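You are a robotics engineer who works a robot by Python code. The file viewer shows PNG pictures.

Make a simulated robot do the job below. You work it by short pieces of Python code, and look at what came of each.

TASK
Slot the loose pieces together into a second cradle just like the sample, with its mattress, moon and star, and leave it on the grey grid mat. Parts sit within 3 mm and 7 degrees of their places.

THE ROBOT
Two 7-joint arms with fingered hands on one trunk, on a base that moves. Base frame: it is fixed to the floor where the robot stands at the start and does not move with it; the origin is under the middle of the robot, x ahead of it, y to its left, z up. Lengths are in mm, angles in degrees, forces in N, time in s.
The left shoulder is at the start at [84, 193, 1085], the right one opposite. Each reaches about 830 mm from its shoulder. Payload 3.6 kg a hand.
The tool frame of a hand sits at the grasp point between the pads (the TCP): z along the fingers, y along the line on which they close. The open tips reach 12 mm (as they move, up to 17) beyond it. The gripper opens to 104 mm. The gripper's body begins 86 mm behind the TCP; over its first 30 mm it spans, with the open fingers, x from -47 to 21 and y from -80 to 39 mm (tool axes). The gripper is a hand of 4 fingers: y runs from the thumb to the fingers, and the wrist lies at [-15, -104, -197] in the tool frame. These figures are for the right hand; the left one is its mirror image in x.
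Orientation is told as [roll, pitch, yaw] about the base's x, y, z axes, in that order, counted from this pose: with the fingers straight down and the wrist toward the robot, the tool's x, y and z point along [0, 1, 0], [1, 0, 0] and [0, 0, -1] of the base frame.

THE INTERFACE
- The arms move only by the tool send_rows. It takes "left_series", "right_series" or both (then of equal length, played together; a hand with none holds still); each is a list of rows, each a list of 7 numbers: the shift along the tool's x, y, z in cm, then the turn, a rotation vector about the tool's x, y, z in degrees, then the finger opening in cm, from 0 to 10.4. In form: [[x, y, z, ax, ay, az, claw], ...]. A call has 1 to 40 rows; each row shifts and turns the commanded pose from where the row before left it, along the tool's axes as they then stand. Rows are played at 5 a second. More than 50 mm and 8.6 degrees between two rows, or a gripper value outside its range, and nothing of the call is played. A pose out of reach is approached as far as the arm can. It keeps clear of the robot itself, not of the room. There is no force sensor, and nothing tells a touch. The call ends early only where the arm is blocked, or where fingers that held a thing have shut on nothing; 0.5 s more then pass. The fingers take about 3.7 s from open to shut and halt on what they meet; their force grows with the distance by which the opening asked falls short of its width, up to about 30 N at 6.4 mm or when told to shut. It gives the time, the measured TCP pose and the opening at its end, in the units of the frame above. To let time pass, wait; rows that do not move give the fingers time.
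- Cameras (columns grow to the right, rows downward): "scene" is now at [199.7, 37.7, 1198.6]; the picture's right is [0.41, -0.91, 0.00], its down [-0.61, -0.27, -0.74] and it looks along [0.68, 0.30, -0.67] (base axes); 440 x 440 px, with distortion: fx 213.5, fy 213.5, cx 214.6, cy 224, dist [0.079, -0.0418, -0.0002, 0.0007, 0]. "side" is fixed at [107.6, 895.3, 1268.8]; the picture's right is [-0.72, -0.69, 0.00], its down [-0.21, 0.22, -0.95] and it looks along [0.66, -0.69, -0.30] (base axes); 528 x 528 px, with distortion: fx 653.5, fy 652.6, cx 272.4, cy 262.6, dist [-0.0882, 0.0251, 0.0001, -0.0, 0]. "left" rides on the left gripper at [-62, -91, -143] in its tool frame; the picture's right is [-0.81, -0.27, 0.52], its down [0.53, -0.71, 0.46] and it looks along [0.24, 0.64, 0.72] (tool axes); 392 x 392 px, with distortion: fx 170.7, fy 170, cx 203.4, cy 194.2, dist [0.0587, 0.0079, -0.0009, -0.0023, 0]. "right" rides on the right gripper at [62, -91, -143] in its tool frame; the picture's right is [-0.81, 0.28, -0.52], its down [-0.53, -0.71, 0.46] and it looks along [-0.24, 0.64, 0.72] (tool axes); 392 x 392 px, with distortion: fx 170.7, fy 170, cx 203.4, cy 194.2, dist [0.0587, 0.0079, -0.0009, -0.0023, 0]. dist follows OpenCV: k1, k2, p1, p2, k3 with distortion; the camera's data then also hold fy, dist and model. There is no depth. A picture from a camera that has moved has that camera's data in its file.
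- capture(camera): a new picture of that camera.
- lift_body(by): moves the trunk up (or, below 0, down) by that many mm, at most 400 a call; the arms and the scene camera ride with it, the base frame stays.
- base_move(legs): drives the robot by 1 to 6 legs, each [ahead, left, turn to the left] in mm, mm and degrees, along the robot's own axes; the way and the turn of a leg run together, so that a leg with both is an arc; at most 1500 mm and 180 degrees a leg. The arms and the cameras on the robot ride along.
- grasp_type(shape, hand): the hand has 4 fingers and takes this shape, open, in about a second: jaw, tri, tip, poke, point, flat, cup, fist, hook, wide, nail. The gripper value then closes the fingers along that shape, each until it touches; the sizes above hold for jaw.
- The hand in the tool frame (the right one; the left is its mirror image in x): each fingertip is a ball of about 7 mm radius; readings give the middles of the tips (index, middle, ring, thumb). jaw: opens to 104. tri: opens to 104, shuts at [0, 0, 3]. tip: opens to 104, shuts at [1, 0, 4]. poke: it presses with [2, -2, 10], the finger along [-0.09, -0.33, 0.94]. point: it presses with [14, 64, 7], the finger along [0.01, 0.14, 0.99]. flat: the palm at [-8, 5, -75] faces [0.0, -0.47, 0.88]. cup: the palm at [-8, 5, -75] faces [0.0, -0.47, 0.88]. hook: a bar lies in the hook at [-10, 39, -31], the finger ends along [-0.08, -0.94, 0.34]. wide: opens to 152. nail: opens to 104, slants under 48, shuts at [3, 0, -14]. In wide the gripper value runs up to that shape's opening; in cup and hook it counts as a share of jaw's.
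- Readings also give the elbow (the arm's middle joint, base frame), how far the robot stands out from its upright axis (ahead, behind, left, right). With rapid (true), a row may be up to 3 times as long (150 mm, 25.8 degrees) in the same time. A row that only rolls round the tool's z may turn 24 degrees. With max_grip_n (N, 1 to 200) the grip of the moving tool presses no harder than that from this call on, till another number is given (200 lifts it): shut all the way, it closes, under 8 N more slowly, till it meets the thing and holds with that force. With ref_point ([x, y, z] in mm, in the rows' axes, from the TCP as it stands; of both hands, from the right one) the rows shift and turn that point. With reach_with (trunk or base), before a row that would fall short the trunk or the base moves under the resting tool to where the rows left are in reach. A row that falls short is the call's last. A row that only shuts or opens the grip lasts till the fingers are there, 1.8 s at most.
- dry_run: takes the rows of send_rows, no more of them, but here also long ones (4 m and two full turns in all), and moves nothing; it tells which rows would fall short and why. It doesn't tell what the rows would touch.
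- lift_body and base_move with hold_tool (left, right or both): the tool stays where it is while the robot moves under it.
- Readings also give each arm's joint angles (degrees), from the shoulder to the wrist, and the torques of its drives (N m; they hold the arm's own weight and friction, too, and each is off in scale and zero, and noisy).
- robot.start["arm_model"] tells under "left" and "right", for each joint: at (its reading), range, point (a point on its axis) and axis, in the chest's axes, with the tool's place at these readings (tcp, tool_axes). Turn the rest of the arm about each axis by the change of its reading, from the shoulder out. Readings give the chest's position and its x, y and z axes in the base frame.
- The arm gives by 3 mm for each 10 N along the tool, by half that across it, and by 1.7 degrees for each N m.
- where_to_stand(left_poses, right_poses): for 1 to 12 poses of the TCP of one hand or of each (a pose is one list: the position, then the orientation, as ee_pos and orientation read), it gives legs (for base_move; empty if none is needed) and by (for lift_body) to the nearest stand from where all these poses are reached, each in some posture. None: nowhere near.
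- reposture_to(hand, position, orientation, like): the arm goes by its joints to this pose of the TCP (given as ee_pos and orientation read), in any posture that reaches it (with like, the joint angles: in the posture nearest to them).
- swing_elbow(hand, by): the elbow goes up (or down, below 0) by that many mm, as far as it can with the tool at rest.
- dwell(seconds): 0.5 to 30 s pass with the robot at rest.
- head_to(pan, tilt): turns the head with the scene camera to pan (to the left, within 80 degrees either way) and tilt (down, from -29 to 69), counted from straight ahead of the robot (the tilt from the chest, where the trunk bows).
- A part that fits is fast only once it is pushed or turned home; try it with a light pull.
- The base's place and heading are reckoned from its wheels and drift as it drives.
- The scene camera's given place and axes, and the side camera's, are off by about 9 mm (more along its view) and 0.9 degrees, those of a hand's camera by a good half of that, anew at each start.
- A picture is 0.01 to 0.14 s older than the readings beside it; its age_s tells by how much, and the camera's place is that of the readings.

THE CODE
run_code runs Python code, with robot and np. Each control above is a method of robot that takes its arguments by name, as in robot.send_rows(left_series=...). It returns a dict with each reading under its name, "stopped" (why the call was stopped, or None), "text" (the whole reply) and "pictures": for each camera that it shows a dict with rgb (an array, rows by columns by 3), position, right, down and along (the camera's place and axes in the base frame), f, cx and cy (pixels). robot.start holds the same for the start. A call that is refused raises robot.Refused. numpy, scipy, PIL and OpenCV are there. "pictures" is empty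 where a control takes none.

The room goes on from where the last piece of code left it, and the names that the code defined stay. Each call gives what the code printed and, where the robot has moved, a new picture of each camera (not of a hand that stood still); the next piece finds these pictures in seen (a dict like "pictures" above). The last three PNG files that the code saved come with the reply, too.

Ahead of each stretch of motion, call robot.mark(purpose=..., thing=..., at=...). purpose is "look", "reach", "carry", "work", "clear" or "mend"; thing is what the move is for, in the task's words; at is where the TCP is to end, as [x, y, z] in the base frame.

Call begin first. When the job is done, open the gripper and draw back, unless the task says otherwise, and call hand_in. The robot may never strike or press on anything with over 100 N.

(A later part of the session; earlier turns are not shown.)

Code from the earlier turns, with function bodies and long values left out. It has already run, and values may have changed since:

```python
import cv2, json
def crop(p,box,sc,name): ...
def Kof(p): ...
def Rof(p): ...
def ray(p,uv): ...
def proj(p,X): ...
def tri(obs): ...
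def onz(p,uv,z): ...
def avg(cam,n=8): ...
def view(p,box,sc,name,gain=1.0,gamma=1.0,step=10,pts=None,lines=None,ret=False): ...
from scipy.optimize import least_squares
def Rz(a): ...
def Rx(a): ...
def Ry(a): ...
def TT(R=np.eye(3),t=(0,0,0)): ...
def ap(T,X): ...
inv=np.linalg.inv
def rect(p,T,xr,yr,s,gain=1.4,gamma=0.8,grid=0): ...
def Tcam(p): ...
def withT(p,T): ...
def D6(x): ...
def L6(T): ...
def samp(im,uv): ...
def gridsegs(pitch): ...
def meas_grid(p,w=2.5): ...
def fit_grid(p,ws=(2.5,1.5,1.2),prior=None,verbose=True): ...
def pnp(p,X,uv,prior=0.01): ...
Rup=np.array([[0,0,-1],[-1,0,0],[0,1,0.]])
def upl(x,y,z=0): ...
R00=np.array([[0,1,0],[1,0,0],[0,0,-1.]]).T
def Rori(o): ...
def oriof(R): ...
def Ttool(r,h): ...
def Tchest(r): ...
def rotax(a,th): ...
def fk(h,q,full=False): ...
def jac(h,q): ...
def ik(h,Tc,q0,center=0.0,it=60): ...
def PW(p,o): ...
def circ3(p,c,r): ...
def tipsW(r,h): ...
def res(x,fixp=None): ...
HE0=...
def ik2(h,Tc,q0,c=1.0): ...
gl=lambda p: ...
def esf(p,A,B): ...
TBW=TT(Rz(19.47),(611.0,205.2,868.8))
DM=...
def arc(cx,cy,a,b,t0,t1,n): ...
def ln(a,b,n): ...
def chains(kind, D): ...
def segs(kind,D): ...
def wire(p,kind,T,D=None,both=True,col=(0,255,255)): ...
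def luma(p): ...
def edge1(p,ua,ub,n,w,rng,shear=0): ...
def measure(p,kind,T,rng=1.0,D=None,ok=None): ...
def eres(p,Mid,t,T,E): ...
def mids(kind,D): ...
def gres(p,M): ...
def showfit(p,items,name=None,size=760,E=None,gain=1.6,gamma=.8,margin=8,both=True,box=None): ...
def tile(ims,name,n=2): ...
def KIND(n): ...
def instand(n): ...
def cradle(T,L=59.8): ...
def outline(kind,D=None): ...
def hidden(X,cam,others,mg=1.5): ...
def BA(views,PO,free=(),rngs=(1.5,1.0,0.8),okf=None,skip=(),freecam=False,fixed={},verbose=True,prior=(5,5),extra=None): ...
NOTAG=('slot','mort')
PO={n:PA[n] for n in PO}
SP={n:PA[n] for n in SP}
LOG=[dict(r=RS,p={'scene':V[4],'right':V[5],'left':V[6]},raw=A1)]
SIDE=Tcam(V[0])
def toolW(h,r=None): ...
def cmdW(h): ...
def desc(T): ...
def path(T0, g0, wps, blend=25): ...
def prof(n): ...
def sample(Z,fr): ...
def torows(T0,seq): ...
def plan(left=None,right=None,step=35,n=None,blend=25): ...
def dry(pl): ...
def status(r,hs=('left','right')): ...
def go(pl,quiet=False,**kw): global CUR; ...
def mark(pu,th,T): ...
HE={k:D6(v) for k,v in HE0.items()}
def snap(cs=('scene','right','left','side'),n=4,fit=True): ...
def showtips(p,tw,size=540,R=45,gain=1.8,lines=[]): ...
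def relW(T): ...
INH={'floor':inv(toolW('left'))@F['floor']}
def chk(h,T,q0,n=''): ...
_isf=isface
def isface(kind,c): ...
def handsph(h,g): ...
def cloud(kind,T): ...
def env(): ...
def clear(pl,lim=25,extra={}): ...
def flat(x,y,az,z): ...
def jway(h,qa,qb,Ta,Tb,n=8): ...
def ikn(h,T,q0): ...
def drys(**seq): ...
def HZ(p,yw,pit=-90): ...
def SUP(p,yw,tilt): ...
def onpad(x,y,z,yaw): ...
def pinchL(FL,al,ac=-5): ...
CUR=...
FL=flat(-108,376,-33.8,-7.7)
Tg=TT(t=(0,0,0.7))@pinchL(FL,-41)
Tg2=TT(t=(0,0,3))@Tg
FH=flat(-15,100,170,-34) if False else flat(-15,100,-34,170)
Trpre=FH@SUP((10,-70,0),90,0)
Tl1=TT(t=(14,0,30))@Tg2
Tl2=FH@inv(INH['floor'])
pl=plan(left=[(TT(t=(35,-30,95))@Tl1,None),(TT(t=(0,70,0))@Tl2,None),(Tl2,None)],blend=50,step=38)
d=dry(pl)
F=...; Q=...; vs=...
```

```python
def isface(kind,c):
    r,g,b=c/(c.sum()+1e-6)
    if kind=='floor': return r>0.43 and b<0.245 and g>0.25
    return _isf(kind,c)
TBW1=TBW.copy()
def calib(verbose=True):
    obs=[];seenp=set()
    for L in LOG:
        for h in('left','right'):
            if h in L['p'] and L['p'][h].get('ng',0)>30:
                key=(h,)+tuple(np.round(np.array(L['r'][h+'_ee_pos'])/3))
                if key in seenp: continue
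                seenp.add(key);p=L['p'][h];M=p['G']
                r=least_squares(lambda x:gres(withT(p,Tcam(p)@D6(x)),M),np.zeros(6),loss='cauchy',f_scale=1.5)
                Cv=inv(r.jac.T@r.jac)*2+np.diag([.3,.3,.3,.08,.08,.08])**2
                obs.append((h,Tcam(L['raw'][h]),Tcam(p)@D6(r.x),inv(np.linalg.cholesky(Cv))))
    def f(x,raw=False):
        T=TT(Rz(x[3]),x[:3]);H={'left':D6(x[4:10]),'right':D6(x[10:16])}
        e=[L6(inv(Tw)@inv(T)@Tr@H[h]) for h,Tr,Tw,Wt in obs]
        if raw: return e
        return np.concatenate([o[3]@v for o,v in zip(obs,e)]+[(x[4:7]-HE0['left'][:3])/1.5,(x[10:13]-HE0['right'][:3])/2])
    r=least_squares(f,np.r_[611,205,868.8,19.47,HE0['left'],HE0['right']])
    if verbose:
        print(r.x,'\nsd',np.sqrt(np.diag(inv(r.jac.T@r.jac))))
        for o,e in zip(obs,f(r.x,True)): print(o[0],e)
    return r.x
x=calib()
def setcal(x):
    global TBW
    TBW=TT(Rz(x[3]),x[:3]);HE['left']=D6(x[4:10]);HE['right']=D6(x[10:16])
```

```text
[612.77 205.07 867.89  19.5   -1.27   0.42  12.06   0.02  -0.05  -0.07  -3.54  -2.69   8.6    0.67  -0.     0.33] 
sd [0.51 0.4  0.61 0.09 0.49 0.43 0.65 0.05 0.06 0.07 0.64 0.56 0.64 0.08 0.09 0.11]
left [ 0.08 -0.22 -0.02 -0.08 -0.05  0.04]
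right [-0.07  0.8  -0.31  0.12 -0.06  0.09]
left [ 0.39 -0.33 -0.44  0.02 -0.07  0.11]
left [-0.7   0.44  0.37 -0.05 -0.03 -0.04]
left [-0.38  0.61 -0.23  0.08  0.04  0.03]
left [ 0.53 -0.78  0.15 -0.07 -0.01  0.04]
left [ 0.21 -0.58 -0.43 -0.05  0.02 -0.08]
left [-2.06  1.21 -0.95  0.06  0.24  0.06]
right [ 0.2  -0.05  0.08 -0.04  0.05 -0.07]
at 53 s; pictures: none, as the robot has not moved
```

```python
setcal(x)
def handsph2(h,r):
    tp=np.array(r[h+'_fingertips']);g=tp[:2,1].mean()-tp[3,1]-15;return handsph(h,max(g,0))
def addmask(p,r):
    H=p['rgb'].shape[0];Z=np.full((H,H),1e5,np.float32)
    for h in('left','right'):
        s=handsph2(h,r);T=toolW(h,r)
        if p['cam']==h: s=s[:-6]
        c=ap(T,s[:,:3]);d=np.linalg.norm(c-p['position'],axis=1);cc=(c-p['position'])@Rof(p).T
        for i in np.argsort(-d):
            if cc[i,2]<s[i,3]+25 or np.hypot(*cc[i,:2])/cc[i,2]>1.3: continue
            m=np.zeros((H,H),np.uint8);cv2.fillPoly(m,[np.round(circ3(p,c[i],s[i,3]+1)).astype(np.int32)],1);m=cv2.dilate(m,np.ones((3,3)))
            Z[m>0]=np.minimum(Z[m>0],d[i])
    p['Z']=Z
def fit(Q,items,static={},rngs=(2.5,1.5,1.,.8),prior=(5,5),free=(),fixed={},okf=None,verbose=True,extra=None,r=None,cs=None):
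    r=r or CUR;ks=[k for k in Q if cs is None or k in cs];views=[Q[k] for k in ks];D=dict(DM);free=list(free)
    for p in views:
        if 'Z' not in p: addmask(p,r)
    P=dict(items);names=list(P);fc=[j for j,p in enumerate(views) if p['cam']!='side'];nv=6*len(fc);nn=6*len(names)
    for it,rng in enumerate(rngs):
        Gs={j:meas_grid(views[j],1.2) for j in fc};Gs={j:G for j,G in Gs.items() if len(G)>10};Es={}
        allp={**static,**P}
        for n in allp:
            oth=[(outline(KIND(m),D),inv(T)) for m,T in {**fixed,**allp}.items() if m!=n];o1=instand(n) if n in static else (okf(n) if okf else None)
            for j,p in enumerate(views):
                if n in static and j not in fc: continue
                E=measure(p,KIND(n),allp[n],rng if n in P else min(rng,1.2),D,lambda m,tg,u,X:(o1 is None or o1(m,tg,u,X)) and tg not in NOTAG and p['Z'][int(round(u[1])),int(round(u[0]))]>np.linalg.norm(X-p['position'])+4 and not hidden(X,p['position'],oth))
                if len(E)>2: Es[j,n]=E
        def unpack(x):
            V=list(views)
            for i,j in enumerate(fc): V[j]=withT(views[j],Tcam(views[j])@D6(x[6*i:6*i+6]))
            Qq={n:P[n]@D6(x[nv+6*i:nv+6*i+6]) for i,n in enumerate(names)}
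            d=dict(D);d.update({k:D[k]+x[nv+nn+i] for i,k in enumerate(free)});return V,Qq,d
        cache={}
        def f(x):
            V,Qq,d=unpack(x);key=x[nv+nn:].tobytes();A={**static,**Qq}
            if key not in cache: cache[key]={k:mids(k,d) for k in set(map(KIND,A))}
            Md=cache[key]
            return np.concatenate([gres(V[j],G) for j,G in Gs.items()]+[eres(V[j],Md[KIND(n)],d['t'],A[n],E)*(1 if n in P else .7) for (j,n),E in Es.items()]+[L6(inv(V[j]['kin'])@Tcam(V[j]))/np.repeat((1.2,.15) if V[j]['cam']=='scene' else(.8,.12),3) for j in fc]+[x[nv+nn:]/2]+[L6(inv(items[n])@Qq[n])/(prior[n] if isinstance(prior,dict) else np.repeat(prior,3)) for n in names]+([extra(Qq)] if extra else []))
        s=least_squares(f,np.zeros(nv+nn+len(free)),loss='cauchy',f_scale=1.5 if it else 4,max_nfev=15)
        views,P,D=unpack(s.x)
    Cv=np.linalg.pinv(s.jac.T@s.jac);sdv=np.sqrt(np.diag(Cv));fit.cov=Cv[nv:nv+nn,nv:nv+nn];fit.D=D
    for k,p in zip(ks,views): Q[k]=p
    fit.Es={(ks[j],n):E for (j,n),E in Es.items()}
    if verbose:
        for i,n in enumerate(names): print(n,P[n][:3,3],'chg',L6(inv(items[n])@P[n]),'sd',sdv[nv+6*i:nv+6*i+6],{ks[j]:(len(Es[j,n]),round(float(np.median(np.abs(eres(views[j],mids(KIND(n),D),D['t'],P[n],Es[j,n])))),1)) for j in range(len(views)) if (j,n) in Es})
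        if free: print({k:(round(float(D[k]),2),round(float(sdv[nv+nn+i]),2)) for i,k in enumerate(free)})
    return P
def show(Q,P,name='a.png',size=700,gain=1.6,margin=12,both=True,cs=None,pts=True):
    ims=[]
    for k,p in Q.items():
        if cs and k not in cs: continue
        E=[fit.Es[k,n] for n in P if (k,n) in fit.Es]
        try: ims.append(showfit(p,[(KIND(n),T) for n,T in P.items()],E=np.vstack(E) if E and pts else None,size=size,gain=gain,margin=margin,both=both))
        except Exception as e: print(k,'not shown')
    tile(ims,name)
def rekin(Q):
    for k in Q:
        if k!='side':
            Q[k]['kin']=inv(TBW)@Tcam(LOG[-1]['raw'][k])@HE[k]
            if not Q[k]['ng']: Q[k]=withT(Q[k],Q[k]['kin'])
rekin(Q)
HE['scene']=inv(Tcam(LOG[-1]['raw']['scene']))@TBW@Tcam(Q['scene']);rekin(Q)
F=fit(Q,F,static=SP);print(L6(F['floor']));show(Q,F)
Trg=F['floor']@SUP((12,-7,0),90,0)
pl=plan(right=[(Trg,20)],step=22);clear(pl);d=dry(pl)
print(ap(inv(F['floor']),tipsW(CUR,'left')))
```

```text
floor [-15.92 101.68 168.36] chg [-0.47  1.74  0.9  -2.    0.11 -0.07] sd [0.14 0.1  0.05 0.06 0.06 0.09] {'scene': (15, 0.3), 'right': (26, 0.9), 'left': (28, 0.4), 'side': (24, 0.4)}
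[-15.92 101.68 168.36  -4.94   1.23 -34.25]
clearance {('left', 'right'): (10.5, 5)}
6 rows: every row is in reach
right fingertips at the last pose, as now bent (base frame): [[580.0, 287.0, 1009.0], [563.0, 291.0, 1009.0], [547.0, 291.0, 1008.0], [575.0, 292.0, 1064.0]]
[[-38.75 -12.74   7.49]
 [-37.53   5.11   8.99]
 [-41.72  21.78   7.59]
 [-37.56  -5.55  -5.61]]
at 53 s; pictures: scene, side, a.png
```

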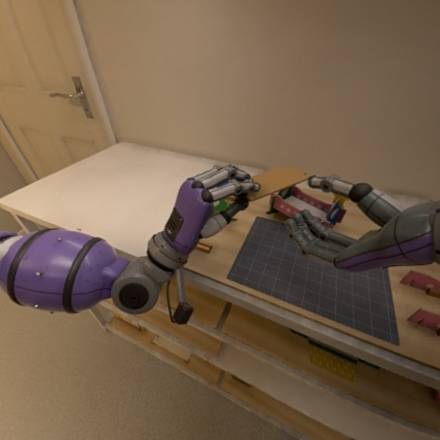

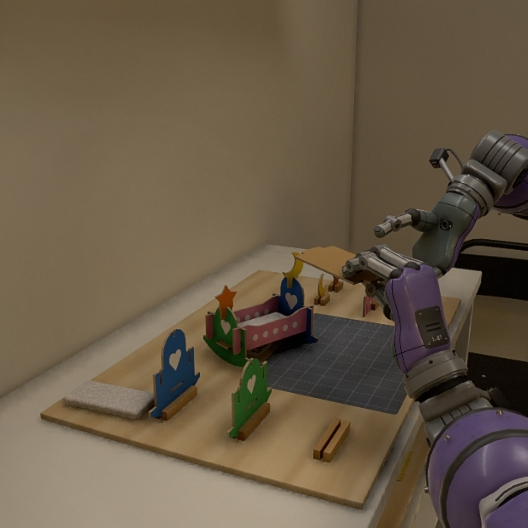

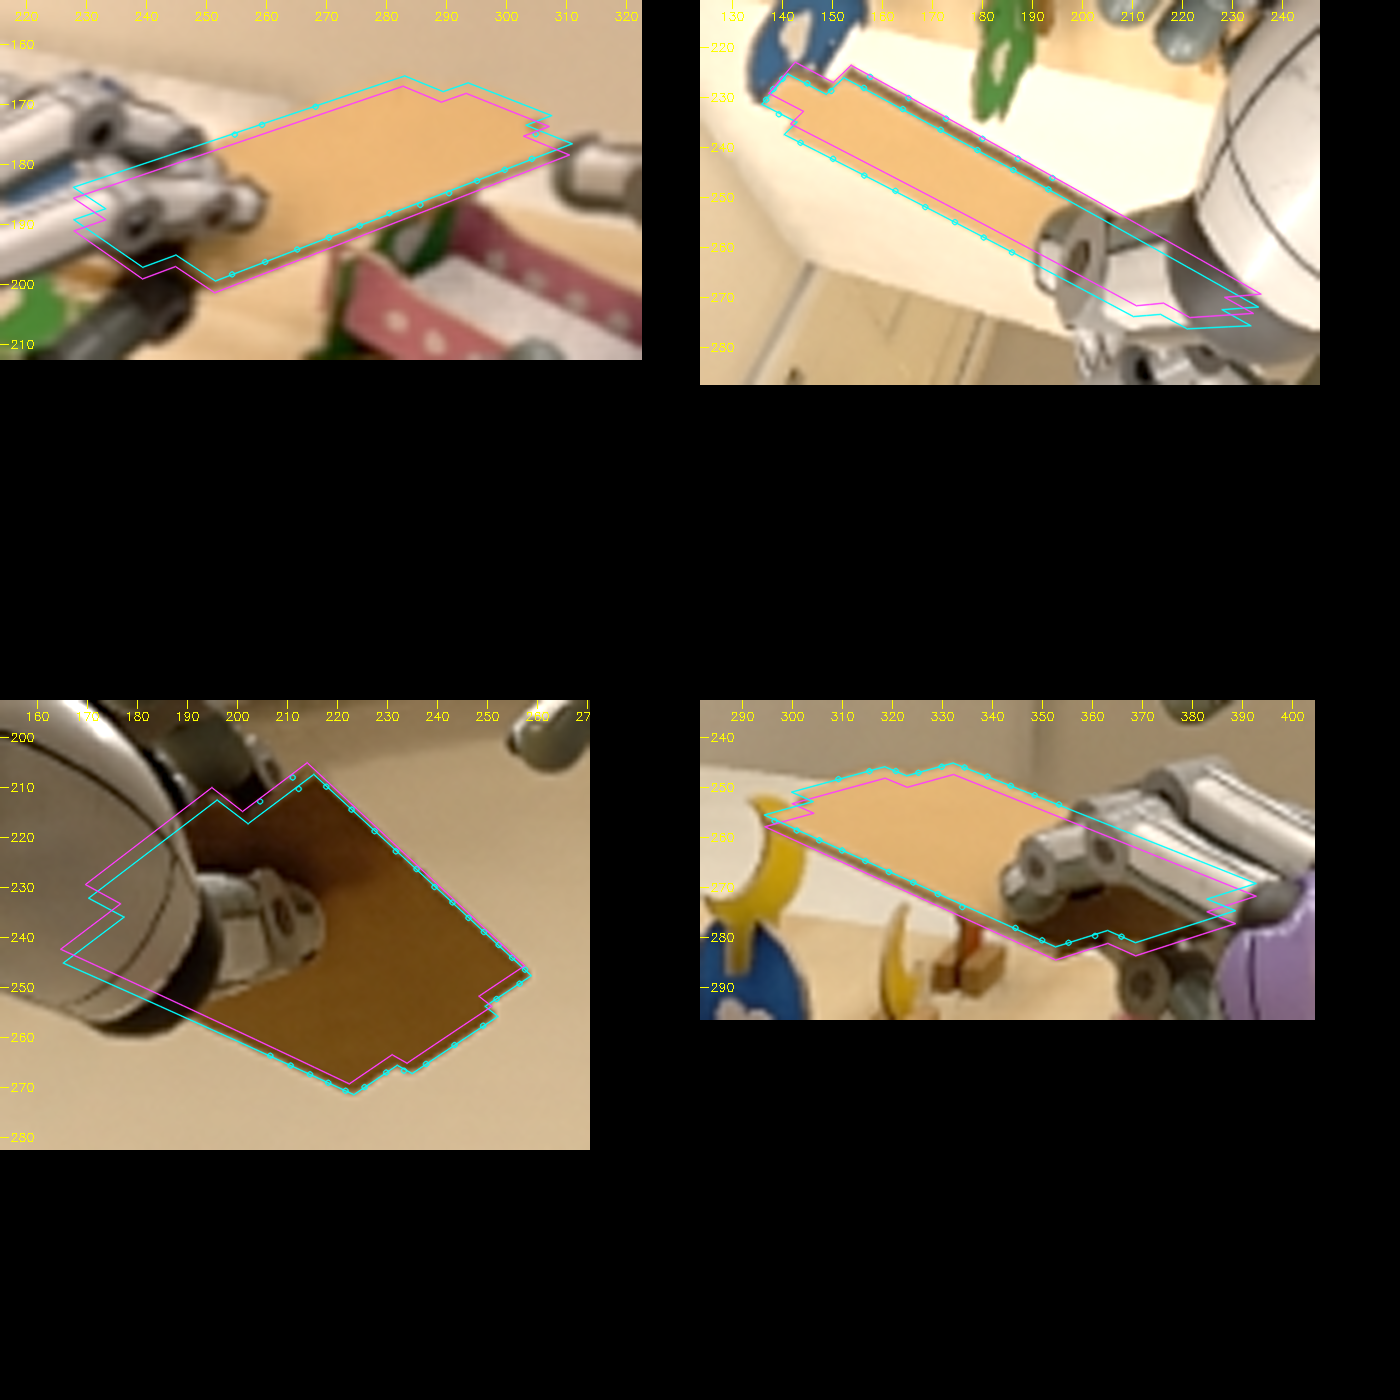

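```python
Trg=F['floor']@SUP((12,-7,-0.5),90,0)
mark('mend','cradle floor',Trg)
pl=plan(right=[(Trg,20)],step=22)
r=go(pl,max_grip_n=8);tw=ap(inv(F['floor']),tipsW(CUR,'right'));print(tw)
dz=-((tw[:2,2].mean()+tw[3,2])/2+0.3);print(dz)
if abs(dz)<3:
    Trg2=TT(t=F['floor'][:3,2]*dz)@Trg
    r=go({'right':[(Trg2,13),(Trg2,1.0),(Trg2,1.0),(Trg2,1.0)]});print(ap(inv(F['floor']),tipsW(CUR,'right')))
    Q=snap();F=fit(Q,F,static=SP);print(L6(F['floor']));show(Q,F)
```

```text
t 54.2 stopped None chest [175.6, 69.7, 1095.5] {"right joints allow a turn about the tool's z of": [270.0, -70.0]} None
  right [ -8.86  89.63 167.81] [   2.    85.  -122.5] err [0.62 0.62 1.1  0.01 0.22 0.12] grip 20.6 
    q [117.6, 34.6, -68.9, 122.4, -110.4, 66.7, 33.8] tq [15.14, 1.4, 8.05, -0.26, -0.58, -0.67, 0.06] 
    tips [[5.9, 15.9, 3.3], [-10.9, 17.7, 3.9], [-28.0, 17.6, 0.3], [-0.5, -14.7, 2.1]]
[[ 18.5   -2.62 -17.04]
 [  1.7   -1.96 -18.8 ]
 [-15.41  -5.49 -18.66]
 [ 12.16  -3.8   13.58]]
1.870009727765212
t 56.1 stopped None chest [175.6, 69.8, 1095.5] {"right joints allow a turn about the tool's z of": [270.0, -70.0]} None
  right [ -8.88  90.17 168.31] [   3.3   85.  -121.2] err [0.3  1.96 1.48 0.02 0.23 0.01] grip 0.0 
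    q [117.8, 34.6, -68.8, 122.4, -110.3, 66.8, 33.7] tq [15.8, 1.27, 8.53, -0.47, -0.64, -0.96, 0.04] 
    tips [[5.5, 6.1, 3.0], [-11.0, 5.3, 3.6], [-28.1, 4.8, 1.5], [-0.2, -8.2, 3.2]]
[[ 17.81  -2.54  -6.69]
 [  1.32  -1.87  -5.88]
 [-15.79  -3.9   -5.38]
 [ 12.12  -2.32   7.61]]
scene 149 med 0.105 corr [-0.09 -0.11 -0.23 -0.01  0.01  0.01]
right 97 med 0.093 corr [-0.05  1.13 -1.75  0.07  0.05  0.07]
floor [-15.47 102.71 167.59] chg [-0.2   1.17 -0.66 -2.05  1.3   1.04] sd [0.13 0.11 0.07 0.08 0.08 0.1 ] {'scene': (9, 1.0), 'right': (21, 0.6), 'left': (16, 0.5), 'side': (18, 0.3)}
[-15.47 102.71 167.59  -6.52   3.15 -33.25]
at 56 s; pictures: scene, right, side, a.png
```

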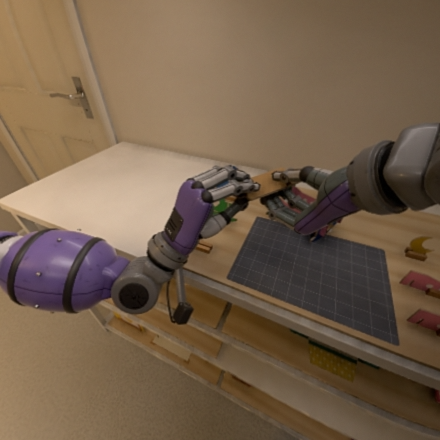

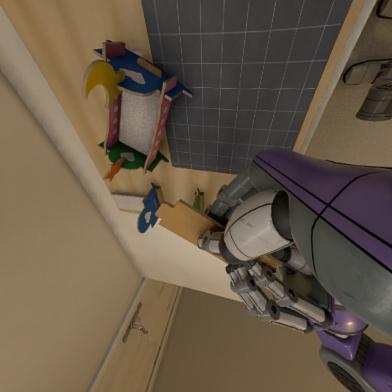

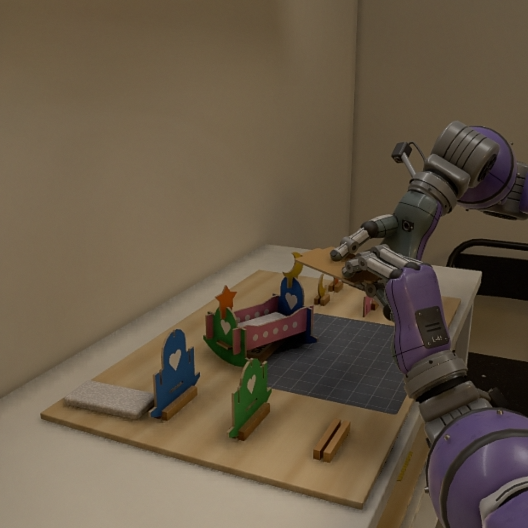

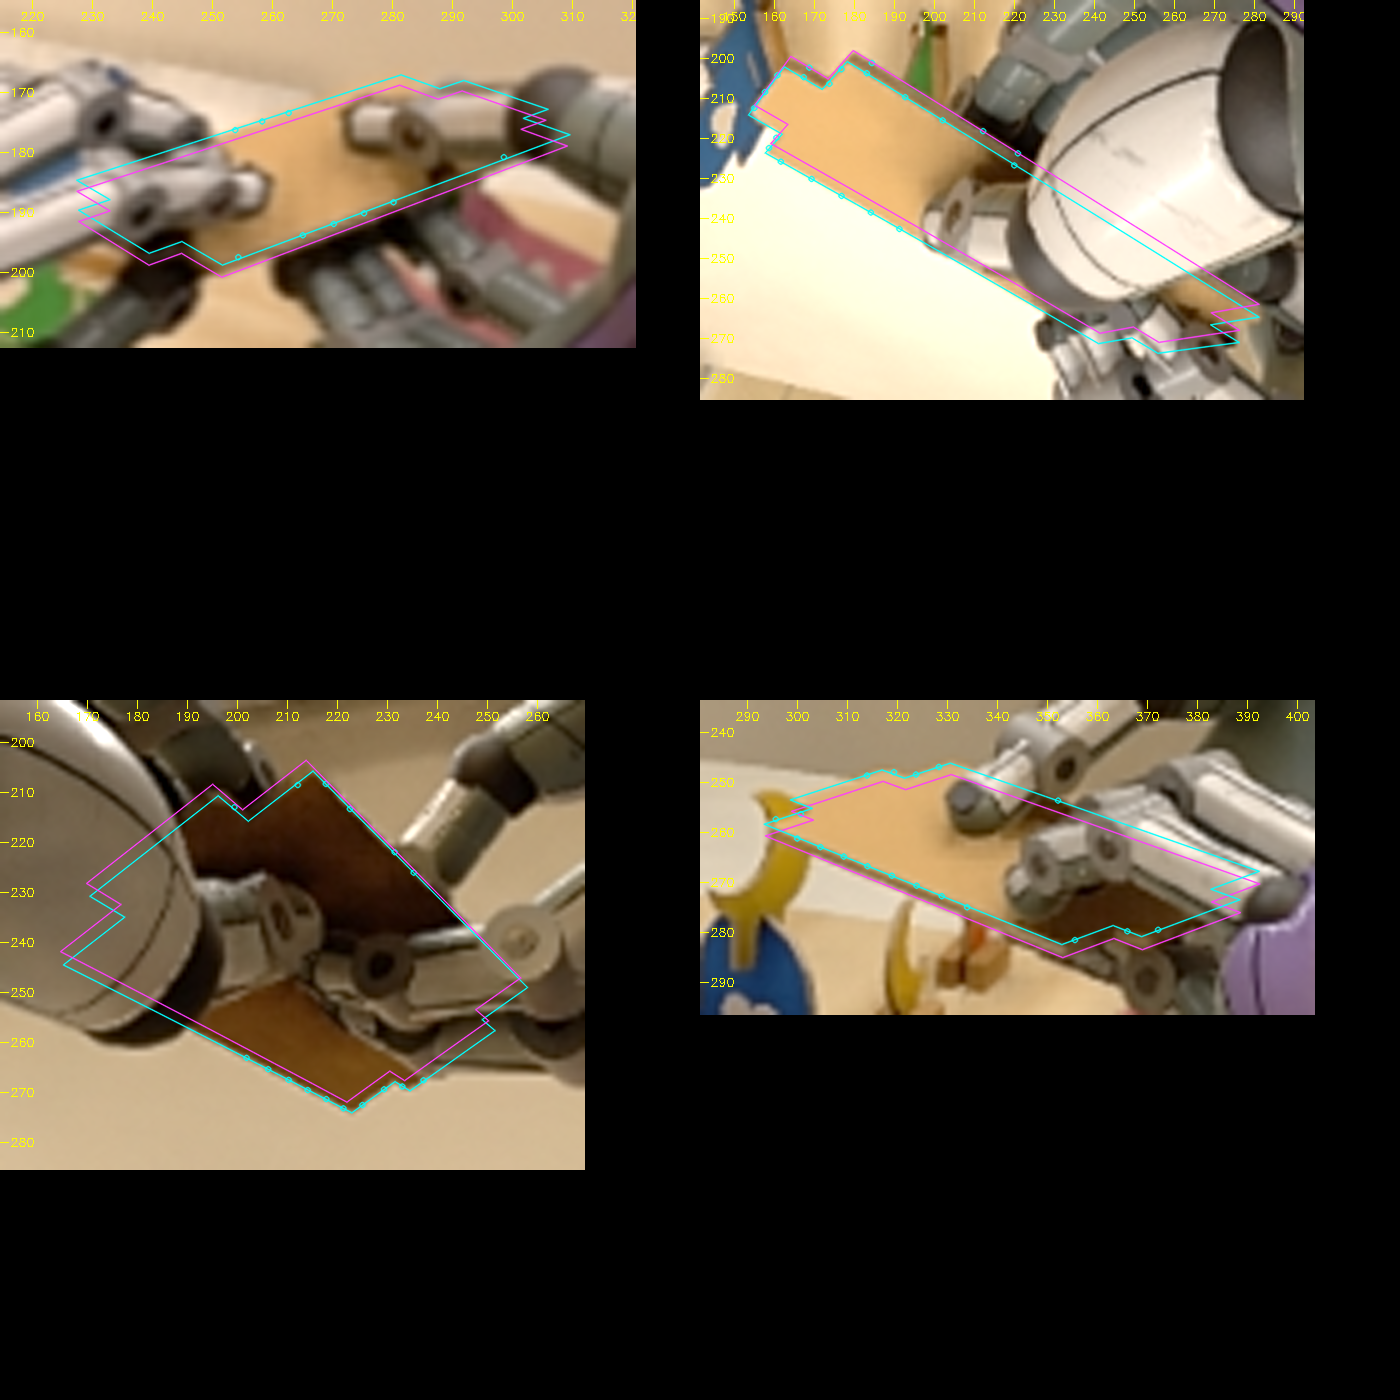

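```python
INH['floor']=inv(toolW('right'))@F['floor'];QS=Q
TWC=inv(TBW)@Tchest(CUR)
RR=(DM['rw']**2+DM['rb']**2)/2/DM['rb']
def floorpose(cx,cy,al,roll,dz=0): return flat(cx,cy,al,dz)@TT(t=(0,RR*np.radians(roll),RR))@TT(Rx(-roll))@TT(t=(0,0,DM['mz']-RR))
def boardon(FLo,s,gap=0): return FLo@upl(s*(59.75+gap),0,-DM['mz'])
def armsph(h,q):
    E,pts,_=fk(h,q,True);P=ap(TWC,pts);L=[]
    for s in np.linspace(0,1,7): L.append(np.r_[P[1]*(1-s)+P[3]*s,55])
    for s,rd in zip(np.linspace(0,1,9),(50,50,48,42,55,62,62,52,45)): L.append(np.r_[P[3]*(1-s)+P[5]*s,rd])
    s=handsph(h,3);return np.vstack([L,np.c_[ap(TWC@E,s[:,:3]),s[:,3]]])
def visf(cam,X,Sp):
    d=cam-X;l=np.linalg.norm(d,axis=1);d/=l[:,None];v=Sp[None,:,:3]-X[:,None];t=np.clip((v*d[:,None]).sum(2),0,l[:,None])
    return (np.linalg.norm(v-t[...,None]*d[:,None],axis=2)>Sp[None,:,3]).all(1).mean()
scp=Q['scene']['position'];EV=np.vstack([v for k,v in env().items() if k.startswith('s_')])
for al,cx,cy in((-30,-18,-52),(-45,-17,-50),(-45,-17,48),(-60,-22,-50),(-60,-22,50),(-75,-30,-55),(-75,-30,55),(-90,-42,-55),(-90,-42,55)):
    Fp=floorpose(cx,cy,al,15);Tr=Fp@inv(INH['floor'])
    qr,e,m,_=ik2('right',inv(TWC)@Tr,np.array(CUR['right_joint angles']));txt='al %d c %d %d | R %s m%.0f e%.0f'%(al,cx,cy,qr.round(0),m,e)
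    for s,k in((1,'green'),(-1,'blue')):
        B=boardon(Fp,s,10);Tl=B@TT(Rup.T)@PW((0,0,46),(0,0,0))
        ql,e,m,_=ik2('left',inv(TWC)@Tl,np.array([120,30,-80,100,80,-80,0.]));Sp=np.vstack([armsph('left',ql),armsph('right',qr)])
        X=np.vstack([cloud(k,B),cloud('floor',Fp)]);hs=handsph('left',20)
        cl=(np.linalg.norm(ap(Tl,hs[:,:3])[:,None]-EV[None],axis=2)-hs[:,3:]).min();cl2=np.linalg.norm(X[:,None]-EV[None],axis=2).min()
        txt+='\n     %s m%.0f scene %.2f side %.2f clear hand %.0f part %.0f'%(k,m,visf(scp,X,Sp),visf(SIDE[:3,3],X,Sp),cl,cl2)
    print(txt)
```

```text
al -30 c -18 -52 | R [ 101.   61.  -72.  124. -103.   55.    3.] m20 e0
     green m42 scene 0.74 side 0.46 clear hand -13 part 23
     blue m19 scene 0.50 side 0.19 clear hand 73 part 36
al -45 c -17 -50 | R [ 104.   59.  -77.  131. -121.   60.   32.] m13 e0
     green m40 scene 0.69 side 0.43 clear hand 2 part 44
     blue m28 scene 0.67 side 0.34 clear hand 56 part 45
al -45 c -17 48 | R [ 114.   40.  -88.  127. -129.   64.   49.] m17 e0
     green m53 scene 0.63 side 0.49 clear hand -6 part 9
     blue m25 scene 0.74 side 0.50 clear hand 108 part 9
al -60 c -22 -50 | R [ 112.   54.  -87.  137. -134.   69.   60.] m7 e0
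     green m37 scene 0.63 side 0.45 clear hand 19 part 52
     blue m37 scene 0.73 side 0.14 clear hand 45 part 52
al -60 c -22 50 | R [ 123.   32.  -98.  130. -135.   73.   77.] m14 e0
     green m51 scene 0.51 side 0.46 clear hand -7 part 10
     blue m36 scene 0.78 side 0.30 clear hand 97 part 14
al -75 c -30 -55 | R [ 125.   46. -101.  140. -138.   80.   86.] m4 e0
     green m32 scene 0.53 side 0.41 clear hand 32 part 54
     blue m47 scene 0.77 side 0.09 clear hand 40 part 43
al -75 c -30 55 | R [ 132.   20. -106.  128. -132.   82.  101.] m16 e0
     green m46 scene 0.19 side 0.39 clear hand 15 part 5
     blue m42 scene 0.69 side 0.29 clear hand 89 part 27
al -90 c -42 -55 | R [ 135.   33. -111.  139. -132.   88.  112.] m5 e0
     green m29 scene 0.31 side 0.35 clear hand 51 part 53
     blue m40 scene 0.72 side 0.10 clear hand 43 part 31
al -90 c -42 55 | R [ 137.    9. -109.  124. -123.   89.  120.] m20 e0
     green m41 scene 0.00 side 0.28 clear hand 49 part 36
     blue m34 scene 0.19 side 0.33 clear hand 86 part 53
at 56 s; pictures: none, as the robot has not moved
```

```python
AL,CX,CY,ROLL=-48,-18,-50,14
Tl=cmdW('left');Tb=Tl@TT(t=(12,0,-50))
mark('clear','cradle floor',Tb)
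pl=plan(left=[(Tb,36)],n=4);pl['left']=[(Tl,20)]+[(T,g) for (T,_),g in zip(pl['left'],(25,30,34,36))];d=dry(pl)
if 'every row' in d['text']:
    r=go(pl);status(r,['right'])
    Q=snap();F=fit(Q,F,static=SP);print(L6(F['floor']));show(Q,F)
    INH['floor']=inv(toolW('right'))@F['floor']
```

```text
5 rows: every row is in reach
left fingertips at the last pose, as now bent (base frame): [[479.0, 318.0, 1042.0], [483.0, 334.0, 1041.0], [484.0, 352.0, 1039.0], [479.0, 323.0, 1028.0]]
t 58.3 stopped None chest [175.6, 69.8, 1095.5] {"left joints allow a turn about the tool's z of": [130.0, -30.0]} None
  left [-87.78 157.05 166.41] [159.7 -84.9 166.2] err [-1.79 -2.42 -0.03  0.09 -0.42  0.1 ] grip 36.3 
    q [87.2, 77.7, -93.2, 136.7, 78.8, 67.1, -32.8] tq [7.28, 3.84, 5.81, 4.11, -0.42, 0.73, 0.15] 
    tips [[-6.3, 25.1, 4.2], [10.6, 25.3, 3.8], [27.7, 25.1, -0.4], [-0.3, -24.7, 2.2]]
t 58.3 stopped None chest [175.6, 69.8, 1095.5] {"left joints allow a turn about the tool's z of": [130.0, -30.0]} None
  right [ -8.85  90.27 168.81] [   2.1   85.1 -122.5] err [0.28 1.45 1.54 0.11 0.32 0.12] grip 0.0 
    q [117.8, 34.6, -68.8, 122.3, -110.2, 66.8, 33.8] tq [15.06, 0.87, 8.45, -0.97, -0.57, -0.54, 0.1] 
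    tips [[3.7, 5.9, 3.9], [-11.2, 4.6, 3.8], [-27.6, 2.6, 0.2], [0.9, -7.6, 3.0]]
scene 150 med 0.109 corr [-0.01  0.04 -0.27  0.01 -0.    0.  ]
right 96 med 0.082 corr [ 0.2   0.75 -2.   -0.01 -0.    0.02]
floor [-15.66 102.36 169.86] chg [-0.01 -0.68  2.2   3.65  5.51  1.29] sd [0.12 0.11 0.05 0.09 0.04 0.09] {'scene': (21, 0.3), 'right': (22, 0.8), 'left': (24, 0.3), 'side': (22, 0.5)}
[-15.66 102.36 169.86  -1.34   7.5  -32.33]
at 58 s; pictures: scene, left, side, a.png
```

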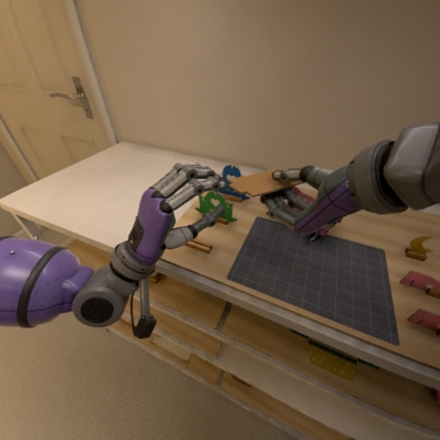

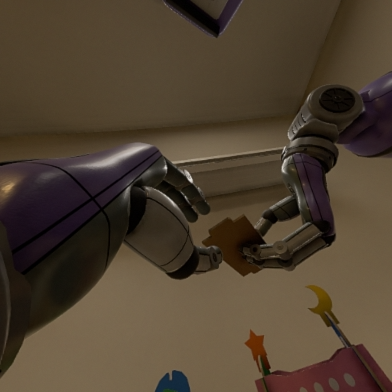

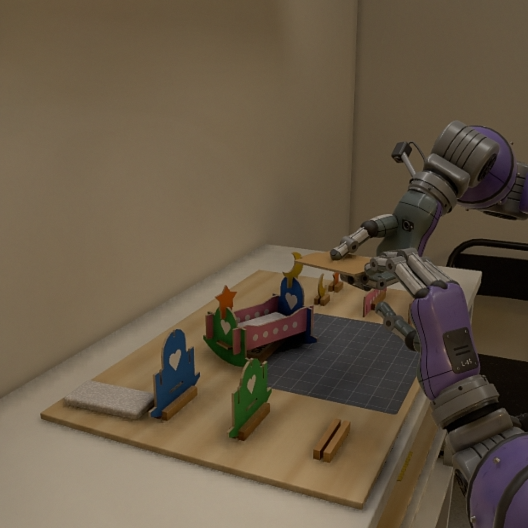

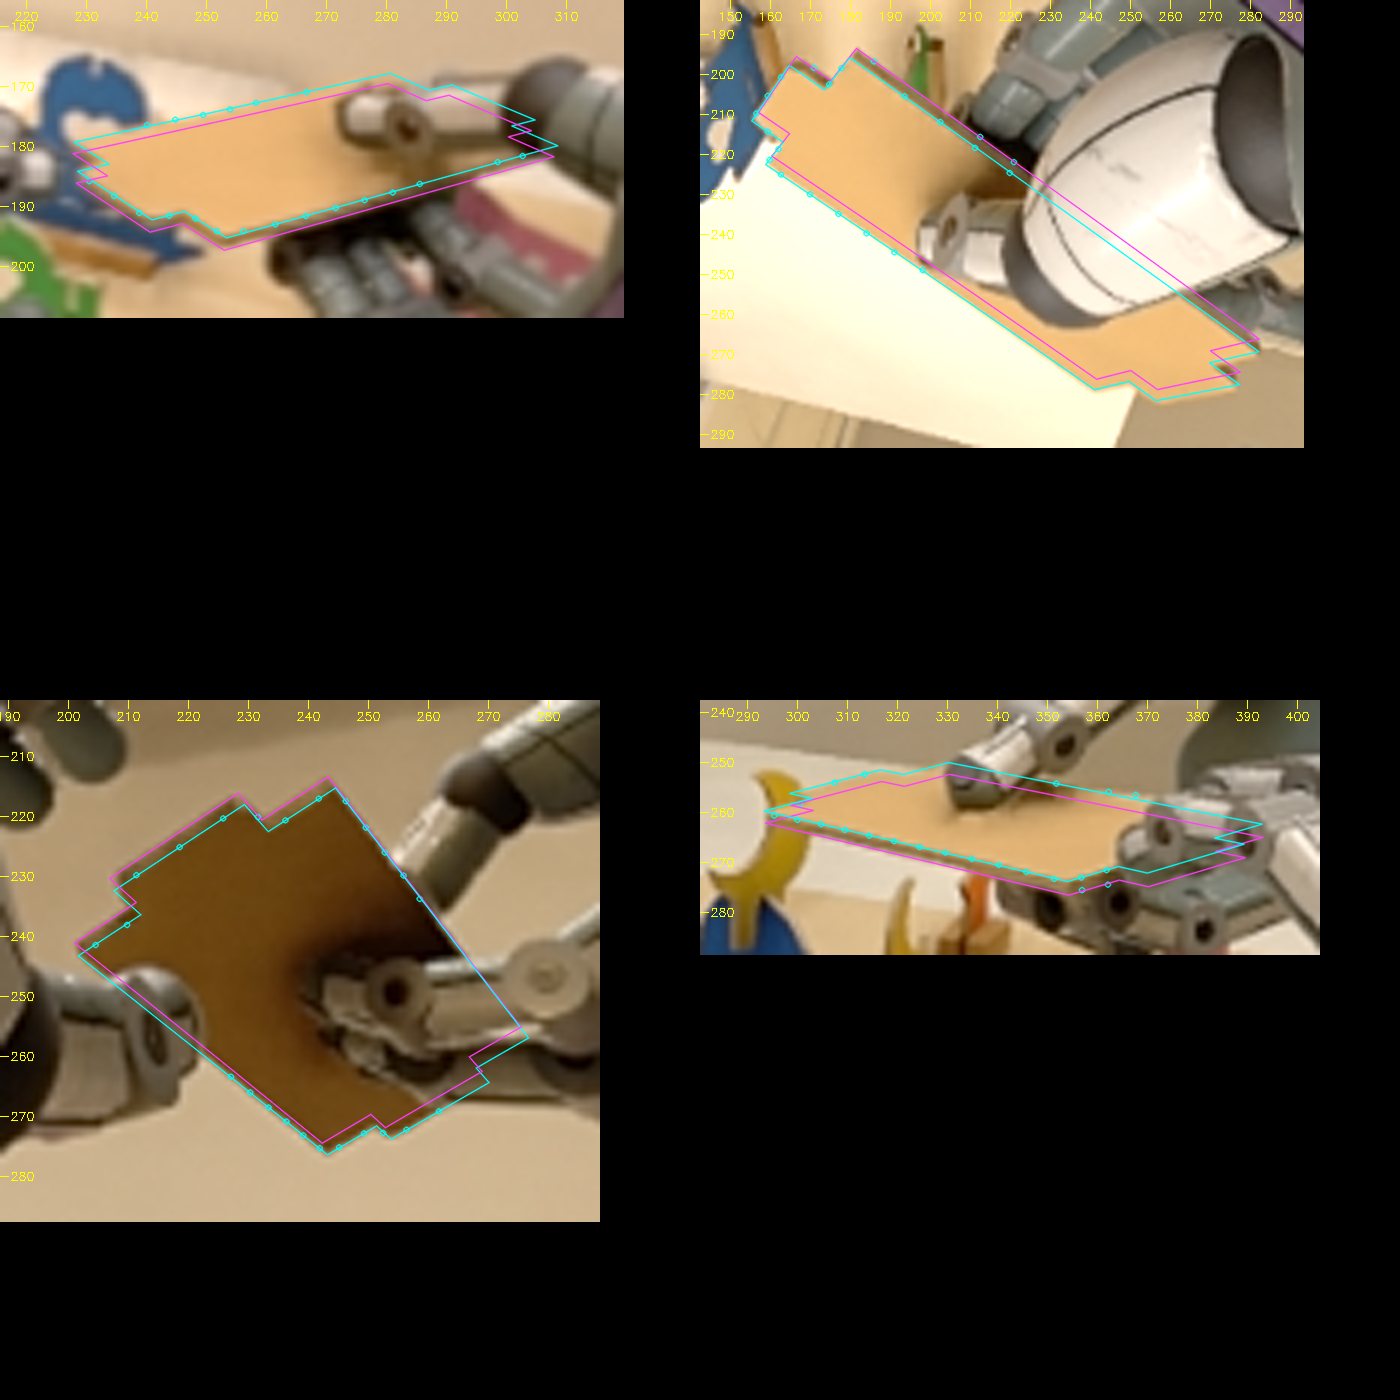

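```python
def graspB(B,h,roll=0,dy=0,dx=0): return B@TT(Rup.T)@TT(Rx(roll)@R00,(dx,dy,h))
Tgp=graspB(PO['green'],112,8)
qb=ikn('left',TT(t=(0,0,30))@Tgp,[110,55,-70,110,60,-80,55])
ws=jway('left',CUR['left_joint angles'],qb,cmdW('left'),TT(t=(0,0,30))@Tgp)
for T in ws: print(desc(T))
Fp=floorpose(CX,CY,AL,ROLL,6);Trh=Fp@inv(INH['floor'])
for lw in ([(TT(t=(0,0,35))@Tgp,36),(Tgp,34)],[(T,36) for T in ws]+[(Tgp,34)]):
    pl=plan(left=lw,right=[(TT(t=(-5,0,100))@Trh,None),(Trh,None,1.5)],blend=40,step=38);d=dry(pl);clear(pl)
```

```text
left [124.  49. -68. 107.  62. -95.  49.] err 0.0 margin 20 elbow [-216.  429.  230.] wrist [-57. 213. 339.]
[-70.72 103.29 144.4 ] [ 38.41 -81.02 -85.03]
[-52.28  70.36 113.85] [ 16.19 -67.46 -70.88]
[-28.68  60.74  85.35] [  7.05 -52.6  -64.65]
[-1.18 72.18 66.52] [  2.35 -37.83 -57.42]
[ 25.75 100.18  62.46] [  0.69 -24.31 -47.6 ]
[ 46.25 138.98  74.91] [  1.51 -13.06 -34.65]
[ 54.84 182.48 102.48] [  4.21  -4.88 -18.62]
[ 47.73 224.97 141.74] [ 7.91 -0.06 -0.09]
18 rows: left hand would fall short: row 4, 5, 6, 7, 8, 9, 10, 11, 12, 13, 14, 15 (row 4: joint 4 at its end (1 is at the shoulder); short by 4.0 mm and 4.0 degrees; another posture of the arm reaches the last pose; with reach_with the robot looks for a place from which the rows are in reach)
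left fingertips at the last pose, as now bent (base frame): [[608.0, 435.0, 973.0], [602.0, 451.0, 976.0], [597.0, 466.0, 982.0], [559.0, 424.0, 975.0]]
right fingertips at the last pose, as now bent (base frame): [[629.0, 146.0, 898.0], [615.0, 154.0, 897.0], [599.0, 160.0, 898.0], [626.0, 152.0, 911.0]]
clearance {('right', 'railB'): (17.8, 17), ('right', 'table'): (5.6, 17)}
23 rows: every row is in reach
left fingertips at the last pose, as now bent (base frame): [[608.0, 435.0, 973.0], [602.0, 451.0, 975.0], [597.0, 466.0, 982.0], [559.0, 424.0, 975.0]]
right fingertips at the last pose, as now bent (base frame): [[629.0, 146.0, 898.0], [615.0, 154.0, 897.0], [598.0, 160.0, 897.0], [625.0, 151.0, 911.0]]
clearance {('left', 'right'): (15.6, 5), ('left', 'green'): (23.3, 15), ('right', 'railB'): (17.8, 22), ('right', 'table'): (5.6, 22)}
at 58 s; pictures: scene, side
```

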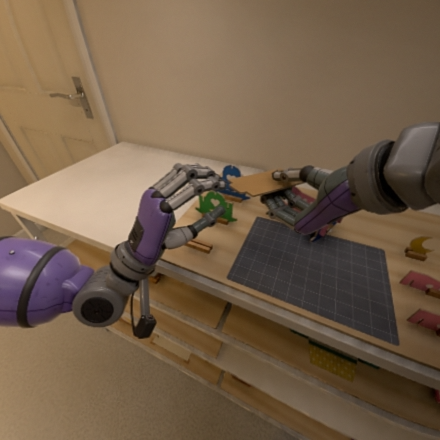

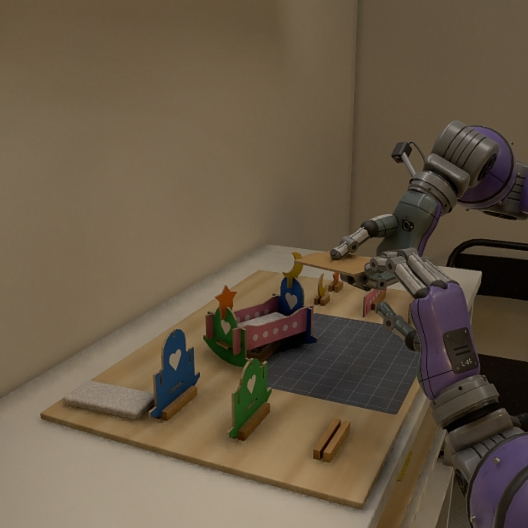

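```python
ROLL=18
Fp=floorpose(CX,CY,AL,ROLL,5)
Fp=TT(t=np.r_[np.array([CX,CY])-Fp[:2,3],0]*0.6)@Fp;print(Fp[:3,3])
Trh=Fp@inv(INH['floor'])
Tgp=graspB(PO['green'],112,12)
for lw in ([(PW((-20,175,150),(5,-50,-55)),36),(PW((35,200,140),(3,-18,-35)),36),(Tgp,34)],[(PW((-10,190,160),(0,-50,-40)),36),(PW((40,215,145),(5,-15,-20)),36),(Tgp,34)]):
    pl=plan(left=lw,right=[(TT(t=(-5,0,100))@Trh,None),(Trh,None,1.5)],blend=50,step=38);d=dry(pl);clear(pl)
    drys(left=[T for T,g in pl['left']]+[PW((48,225,150),(0,0,60)),PW((48,225,150),(0,0,-20)),PW((48,225,150),(0,0,-100))],right=[T for T,g in pl['right']]+[Trh]*3)
```

```text
[-15.38 -47.64  35.66]
20 rows: left hand would fall short: row 11, 12, 13, 14, 15, 16, 17, 18, 19 (row 11: joint 1, 7 at its end (1 is at the shoulder); short by 11.0 mm and 8.0 degrees; another posture of the arm reaches the last pose; with reach_with the robot looks for a place from which the rows are in reach)
left fingertips at the last pose, as now bent (base frame): [[608.0, 435.0, 973.0], [602.0, 451.0, 976.0], [597.0, 466.0, 984.0], [558.0, 424.0, 975.0]]
right fingertips at the last pose, as now bent (base frame): [[627.0, 143.0, 899.0], [613.0, 151.0, 898.0], [597.0, 156.0, 899.0], [624.0, 149.0, 912.0]]
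clearance {('right', 'railB'): (17.8, 19), ('right', 'table'): (9.4, 19)}
    left hand would fall short: row 11, 12, 13, 14, 15, 16, 17, 18, 19, 20, 21, 22, 23 (row 11: joint 1, 7 at its end (1 is at the shoulder); short by 11.0 mm and 8.0 degrees; another posture of the arm reaches the last pose; with reach_with the robot looks for a place from which the rows are in reach)
19 rows: every row is in reach
left fingertips at the last pose, as now bent (base frame): [[607.0, 435.0, 973.0], [602.0, 451.0, 976.0], [597.0, 466.0, 984.0], [558.0, 424.0, 975.0]]
right fingertips at the last pose, as now bent (base frame): [[627.0, 143.0, 899.0], [613.0, 151.0, 897.0], [597.0, 157.0, 899.0], [624.0, 149.0, 911.0]]
clearance {('right', 'railB'): (17.8, 18), ('right', 'table'): (9.4, 18)}
    every row is in reach
at 58 s; pictures: scene, side
```

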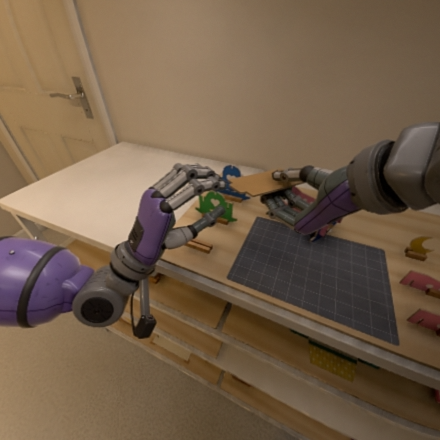

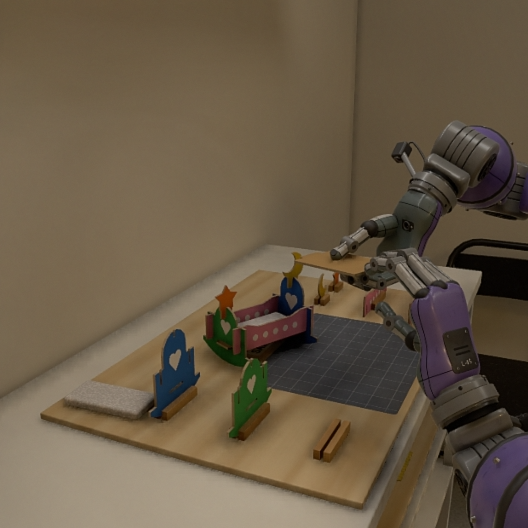

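```python
pl['left']=[(cmdW('left'),36)]*2+pl['left'];pl['right']=plan(right=[(TT(t=(-5,0,100))@Trh,None),(Trh,None,1.5)],blend=50,n=16)['right'];pl['right']+=[pl['right'][-1]]*5
cl=[]
for (Tl,g),(Tr,_) in zip(pl['left'],pl['right']):
    s=handsph('left',g);cl.append((np.linalg.norm(ap(Tl,s[:,:3])[:,None]-cloud('floor',Tr@INH['floor'])[None],axis=2)-s[:,3:]).min())
print(np.round(cl));d=dry(pl)
if 'every row' in d['text'] and min(cl)>8:
    mark('reach','green end board',graspB(PO['green'],48,12))
    r=go(pl)
    Q=snap();F=fit(Q,{'floor':toolW('right')@INH['floor']},static={**SP,**PO});print(L6(inv(Fp)@F['floor']));show(Q,F)
    tw=tipsW(CUR,'left');tile([showtips(Q[k],tw,600,50) for k in('side','scene','left')],'b.png',3)
```

```text
[ 22.  30.  44.  62.  84. 106. 128. 147. 163. 176. 187. 198. 210. 221. 229. 232. 231. 229. 227. 223. 221.]
21 rows: every row is in reach
left fingertips at the last pose, as now bent (base frame): [[607.0, 435.0, 973.0], [602.0, 451.0, 976.0], [597.0, 466.0, 984.0], [558.0, 424.0, 975.0]]
right fingertips at the last pose, as now bent (base frame): [[627.0, 143.0, 899.0], [613.0, 151.0, 898.0], [597.0, 156.0, 899.0], [624.0, 149.0, 912.0]]
t 64.9 stopped None chest [175.8, 69.9, 1094.5] {"left joints allow a turn about the tool's z of": [130.0, -130.0], "right joints allow a turn about the tool's z of": [240.0, -50.0]} None
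  left [ 46.2  223.22 110.21] [11.7  0.1 -0.1] err [-2.04 -1.53  1.13  0.15 -0.21  0.05] grip 36.3 
    q [104.6, 40.7, -47.4, 109.6, 45.7, -107.8, 40.3] tq [15.86, 0.39, 6.57, 2.46, -0.69, 0.37, 0.07] 
    tips [[-5.5, 24.1, 3.9], [11.1, 23.4, 3.7], [27.7, 25.1, -0.4], [0.5, -26.0, 3.0]]
  right [-11.32 -59.29  36.51] [  20.5   69.4 -118.9] err [-1.06  0.52  1.7   0.03 -0.06  0.1 ] grip 0.0 
    q [109.9, 54.0, -78.4, 132.7, -121.0, 72.4, 36.6] tq [13.14, 2.35, 8.12, 0.24, -0.53, -0.36, 0.0] 
    tips [[3.7, 5.9, 3.9], [-11.2, 4.6, 3.8], [-28.4, 2.4, 1.3], [0.5, -8.0, 3.6]]
scene 88 med 0.102 corr [ 0.14 -0.19 -0.55 -0.01 -0.03  0.03]
right 80 med 0.042 corr [ 0.04 -0.28 -0.26  0.08 -0.2  -0.05]
left 17 med 0.02 corr [ 1.    0.17 -0.22 -0.1   0.21 -0.05]
floor [-15.03 -45.22  34.85] chg [-0.65  0.33  0.46  0.67  1.    0.45] sd [0.06 0.24 0.19 0.1  0.11 0.13] {'scene': (30, 0.5), 'right': (26, 0.5)}
[-1.57  2.04 -0.18  0.69  1.11  0.5 ]
at 65 s; pictures: scene, right, left, side, a.png, b.png
```

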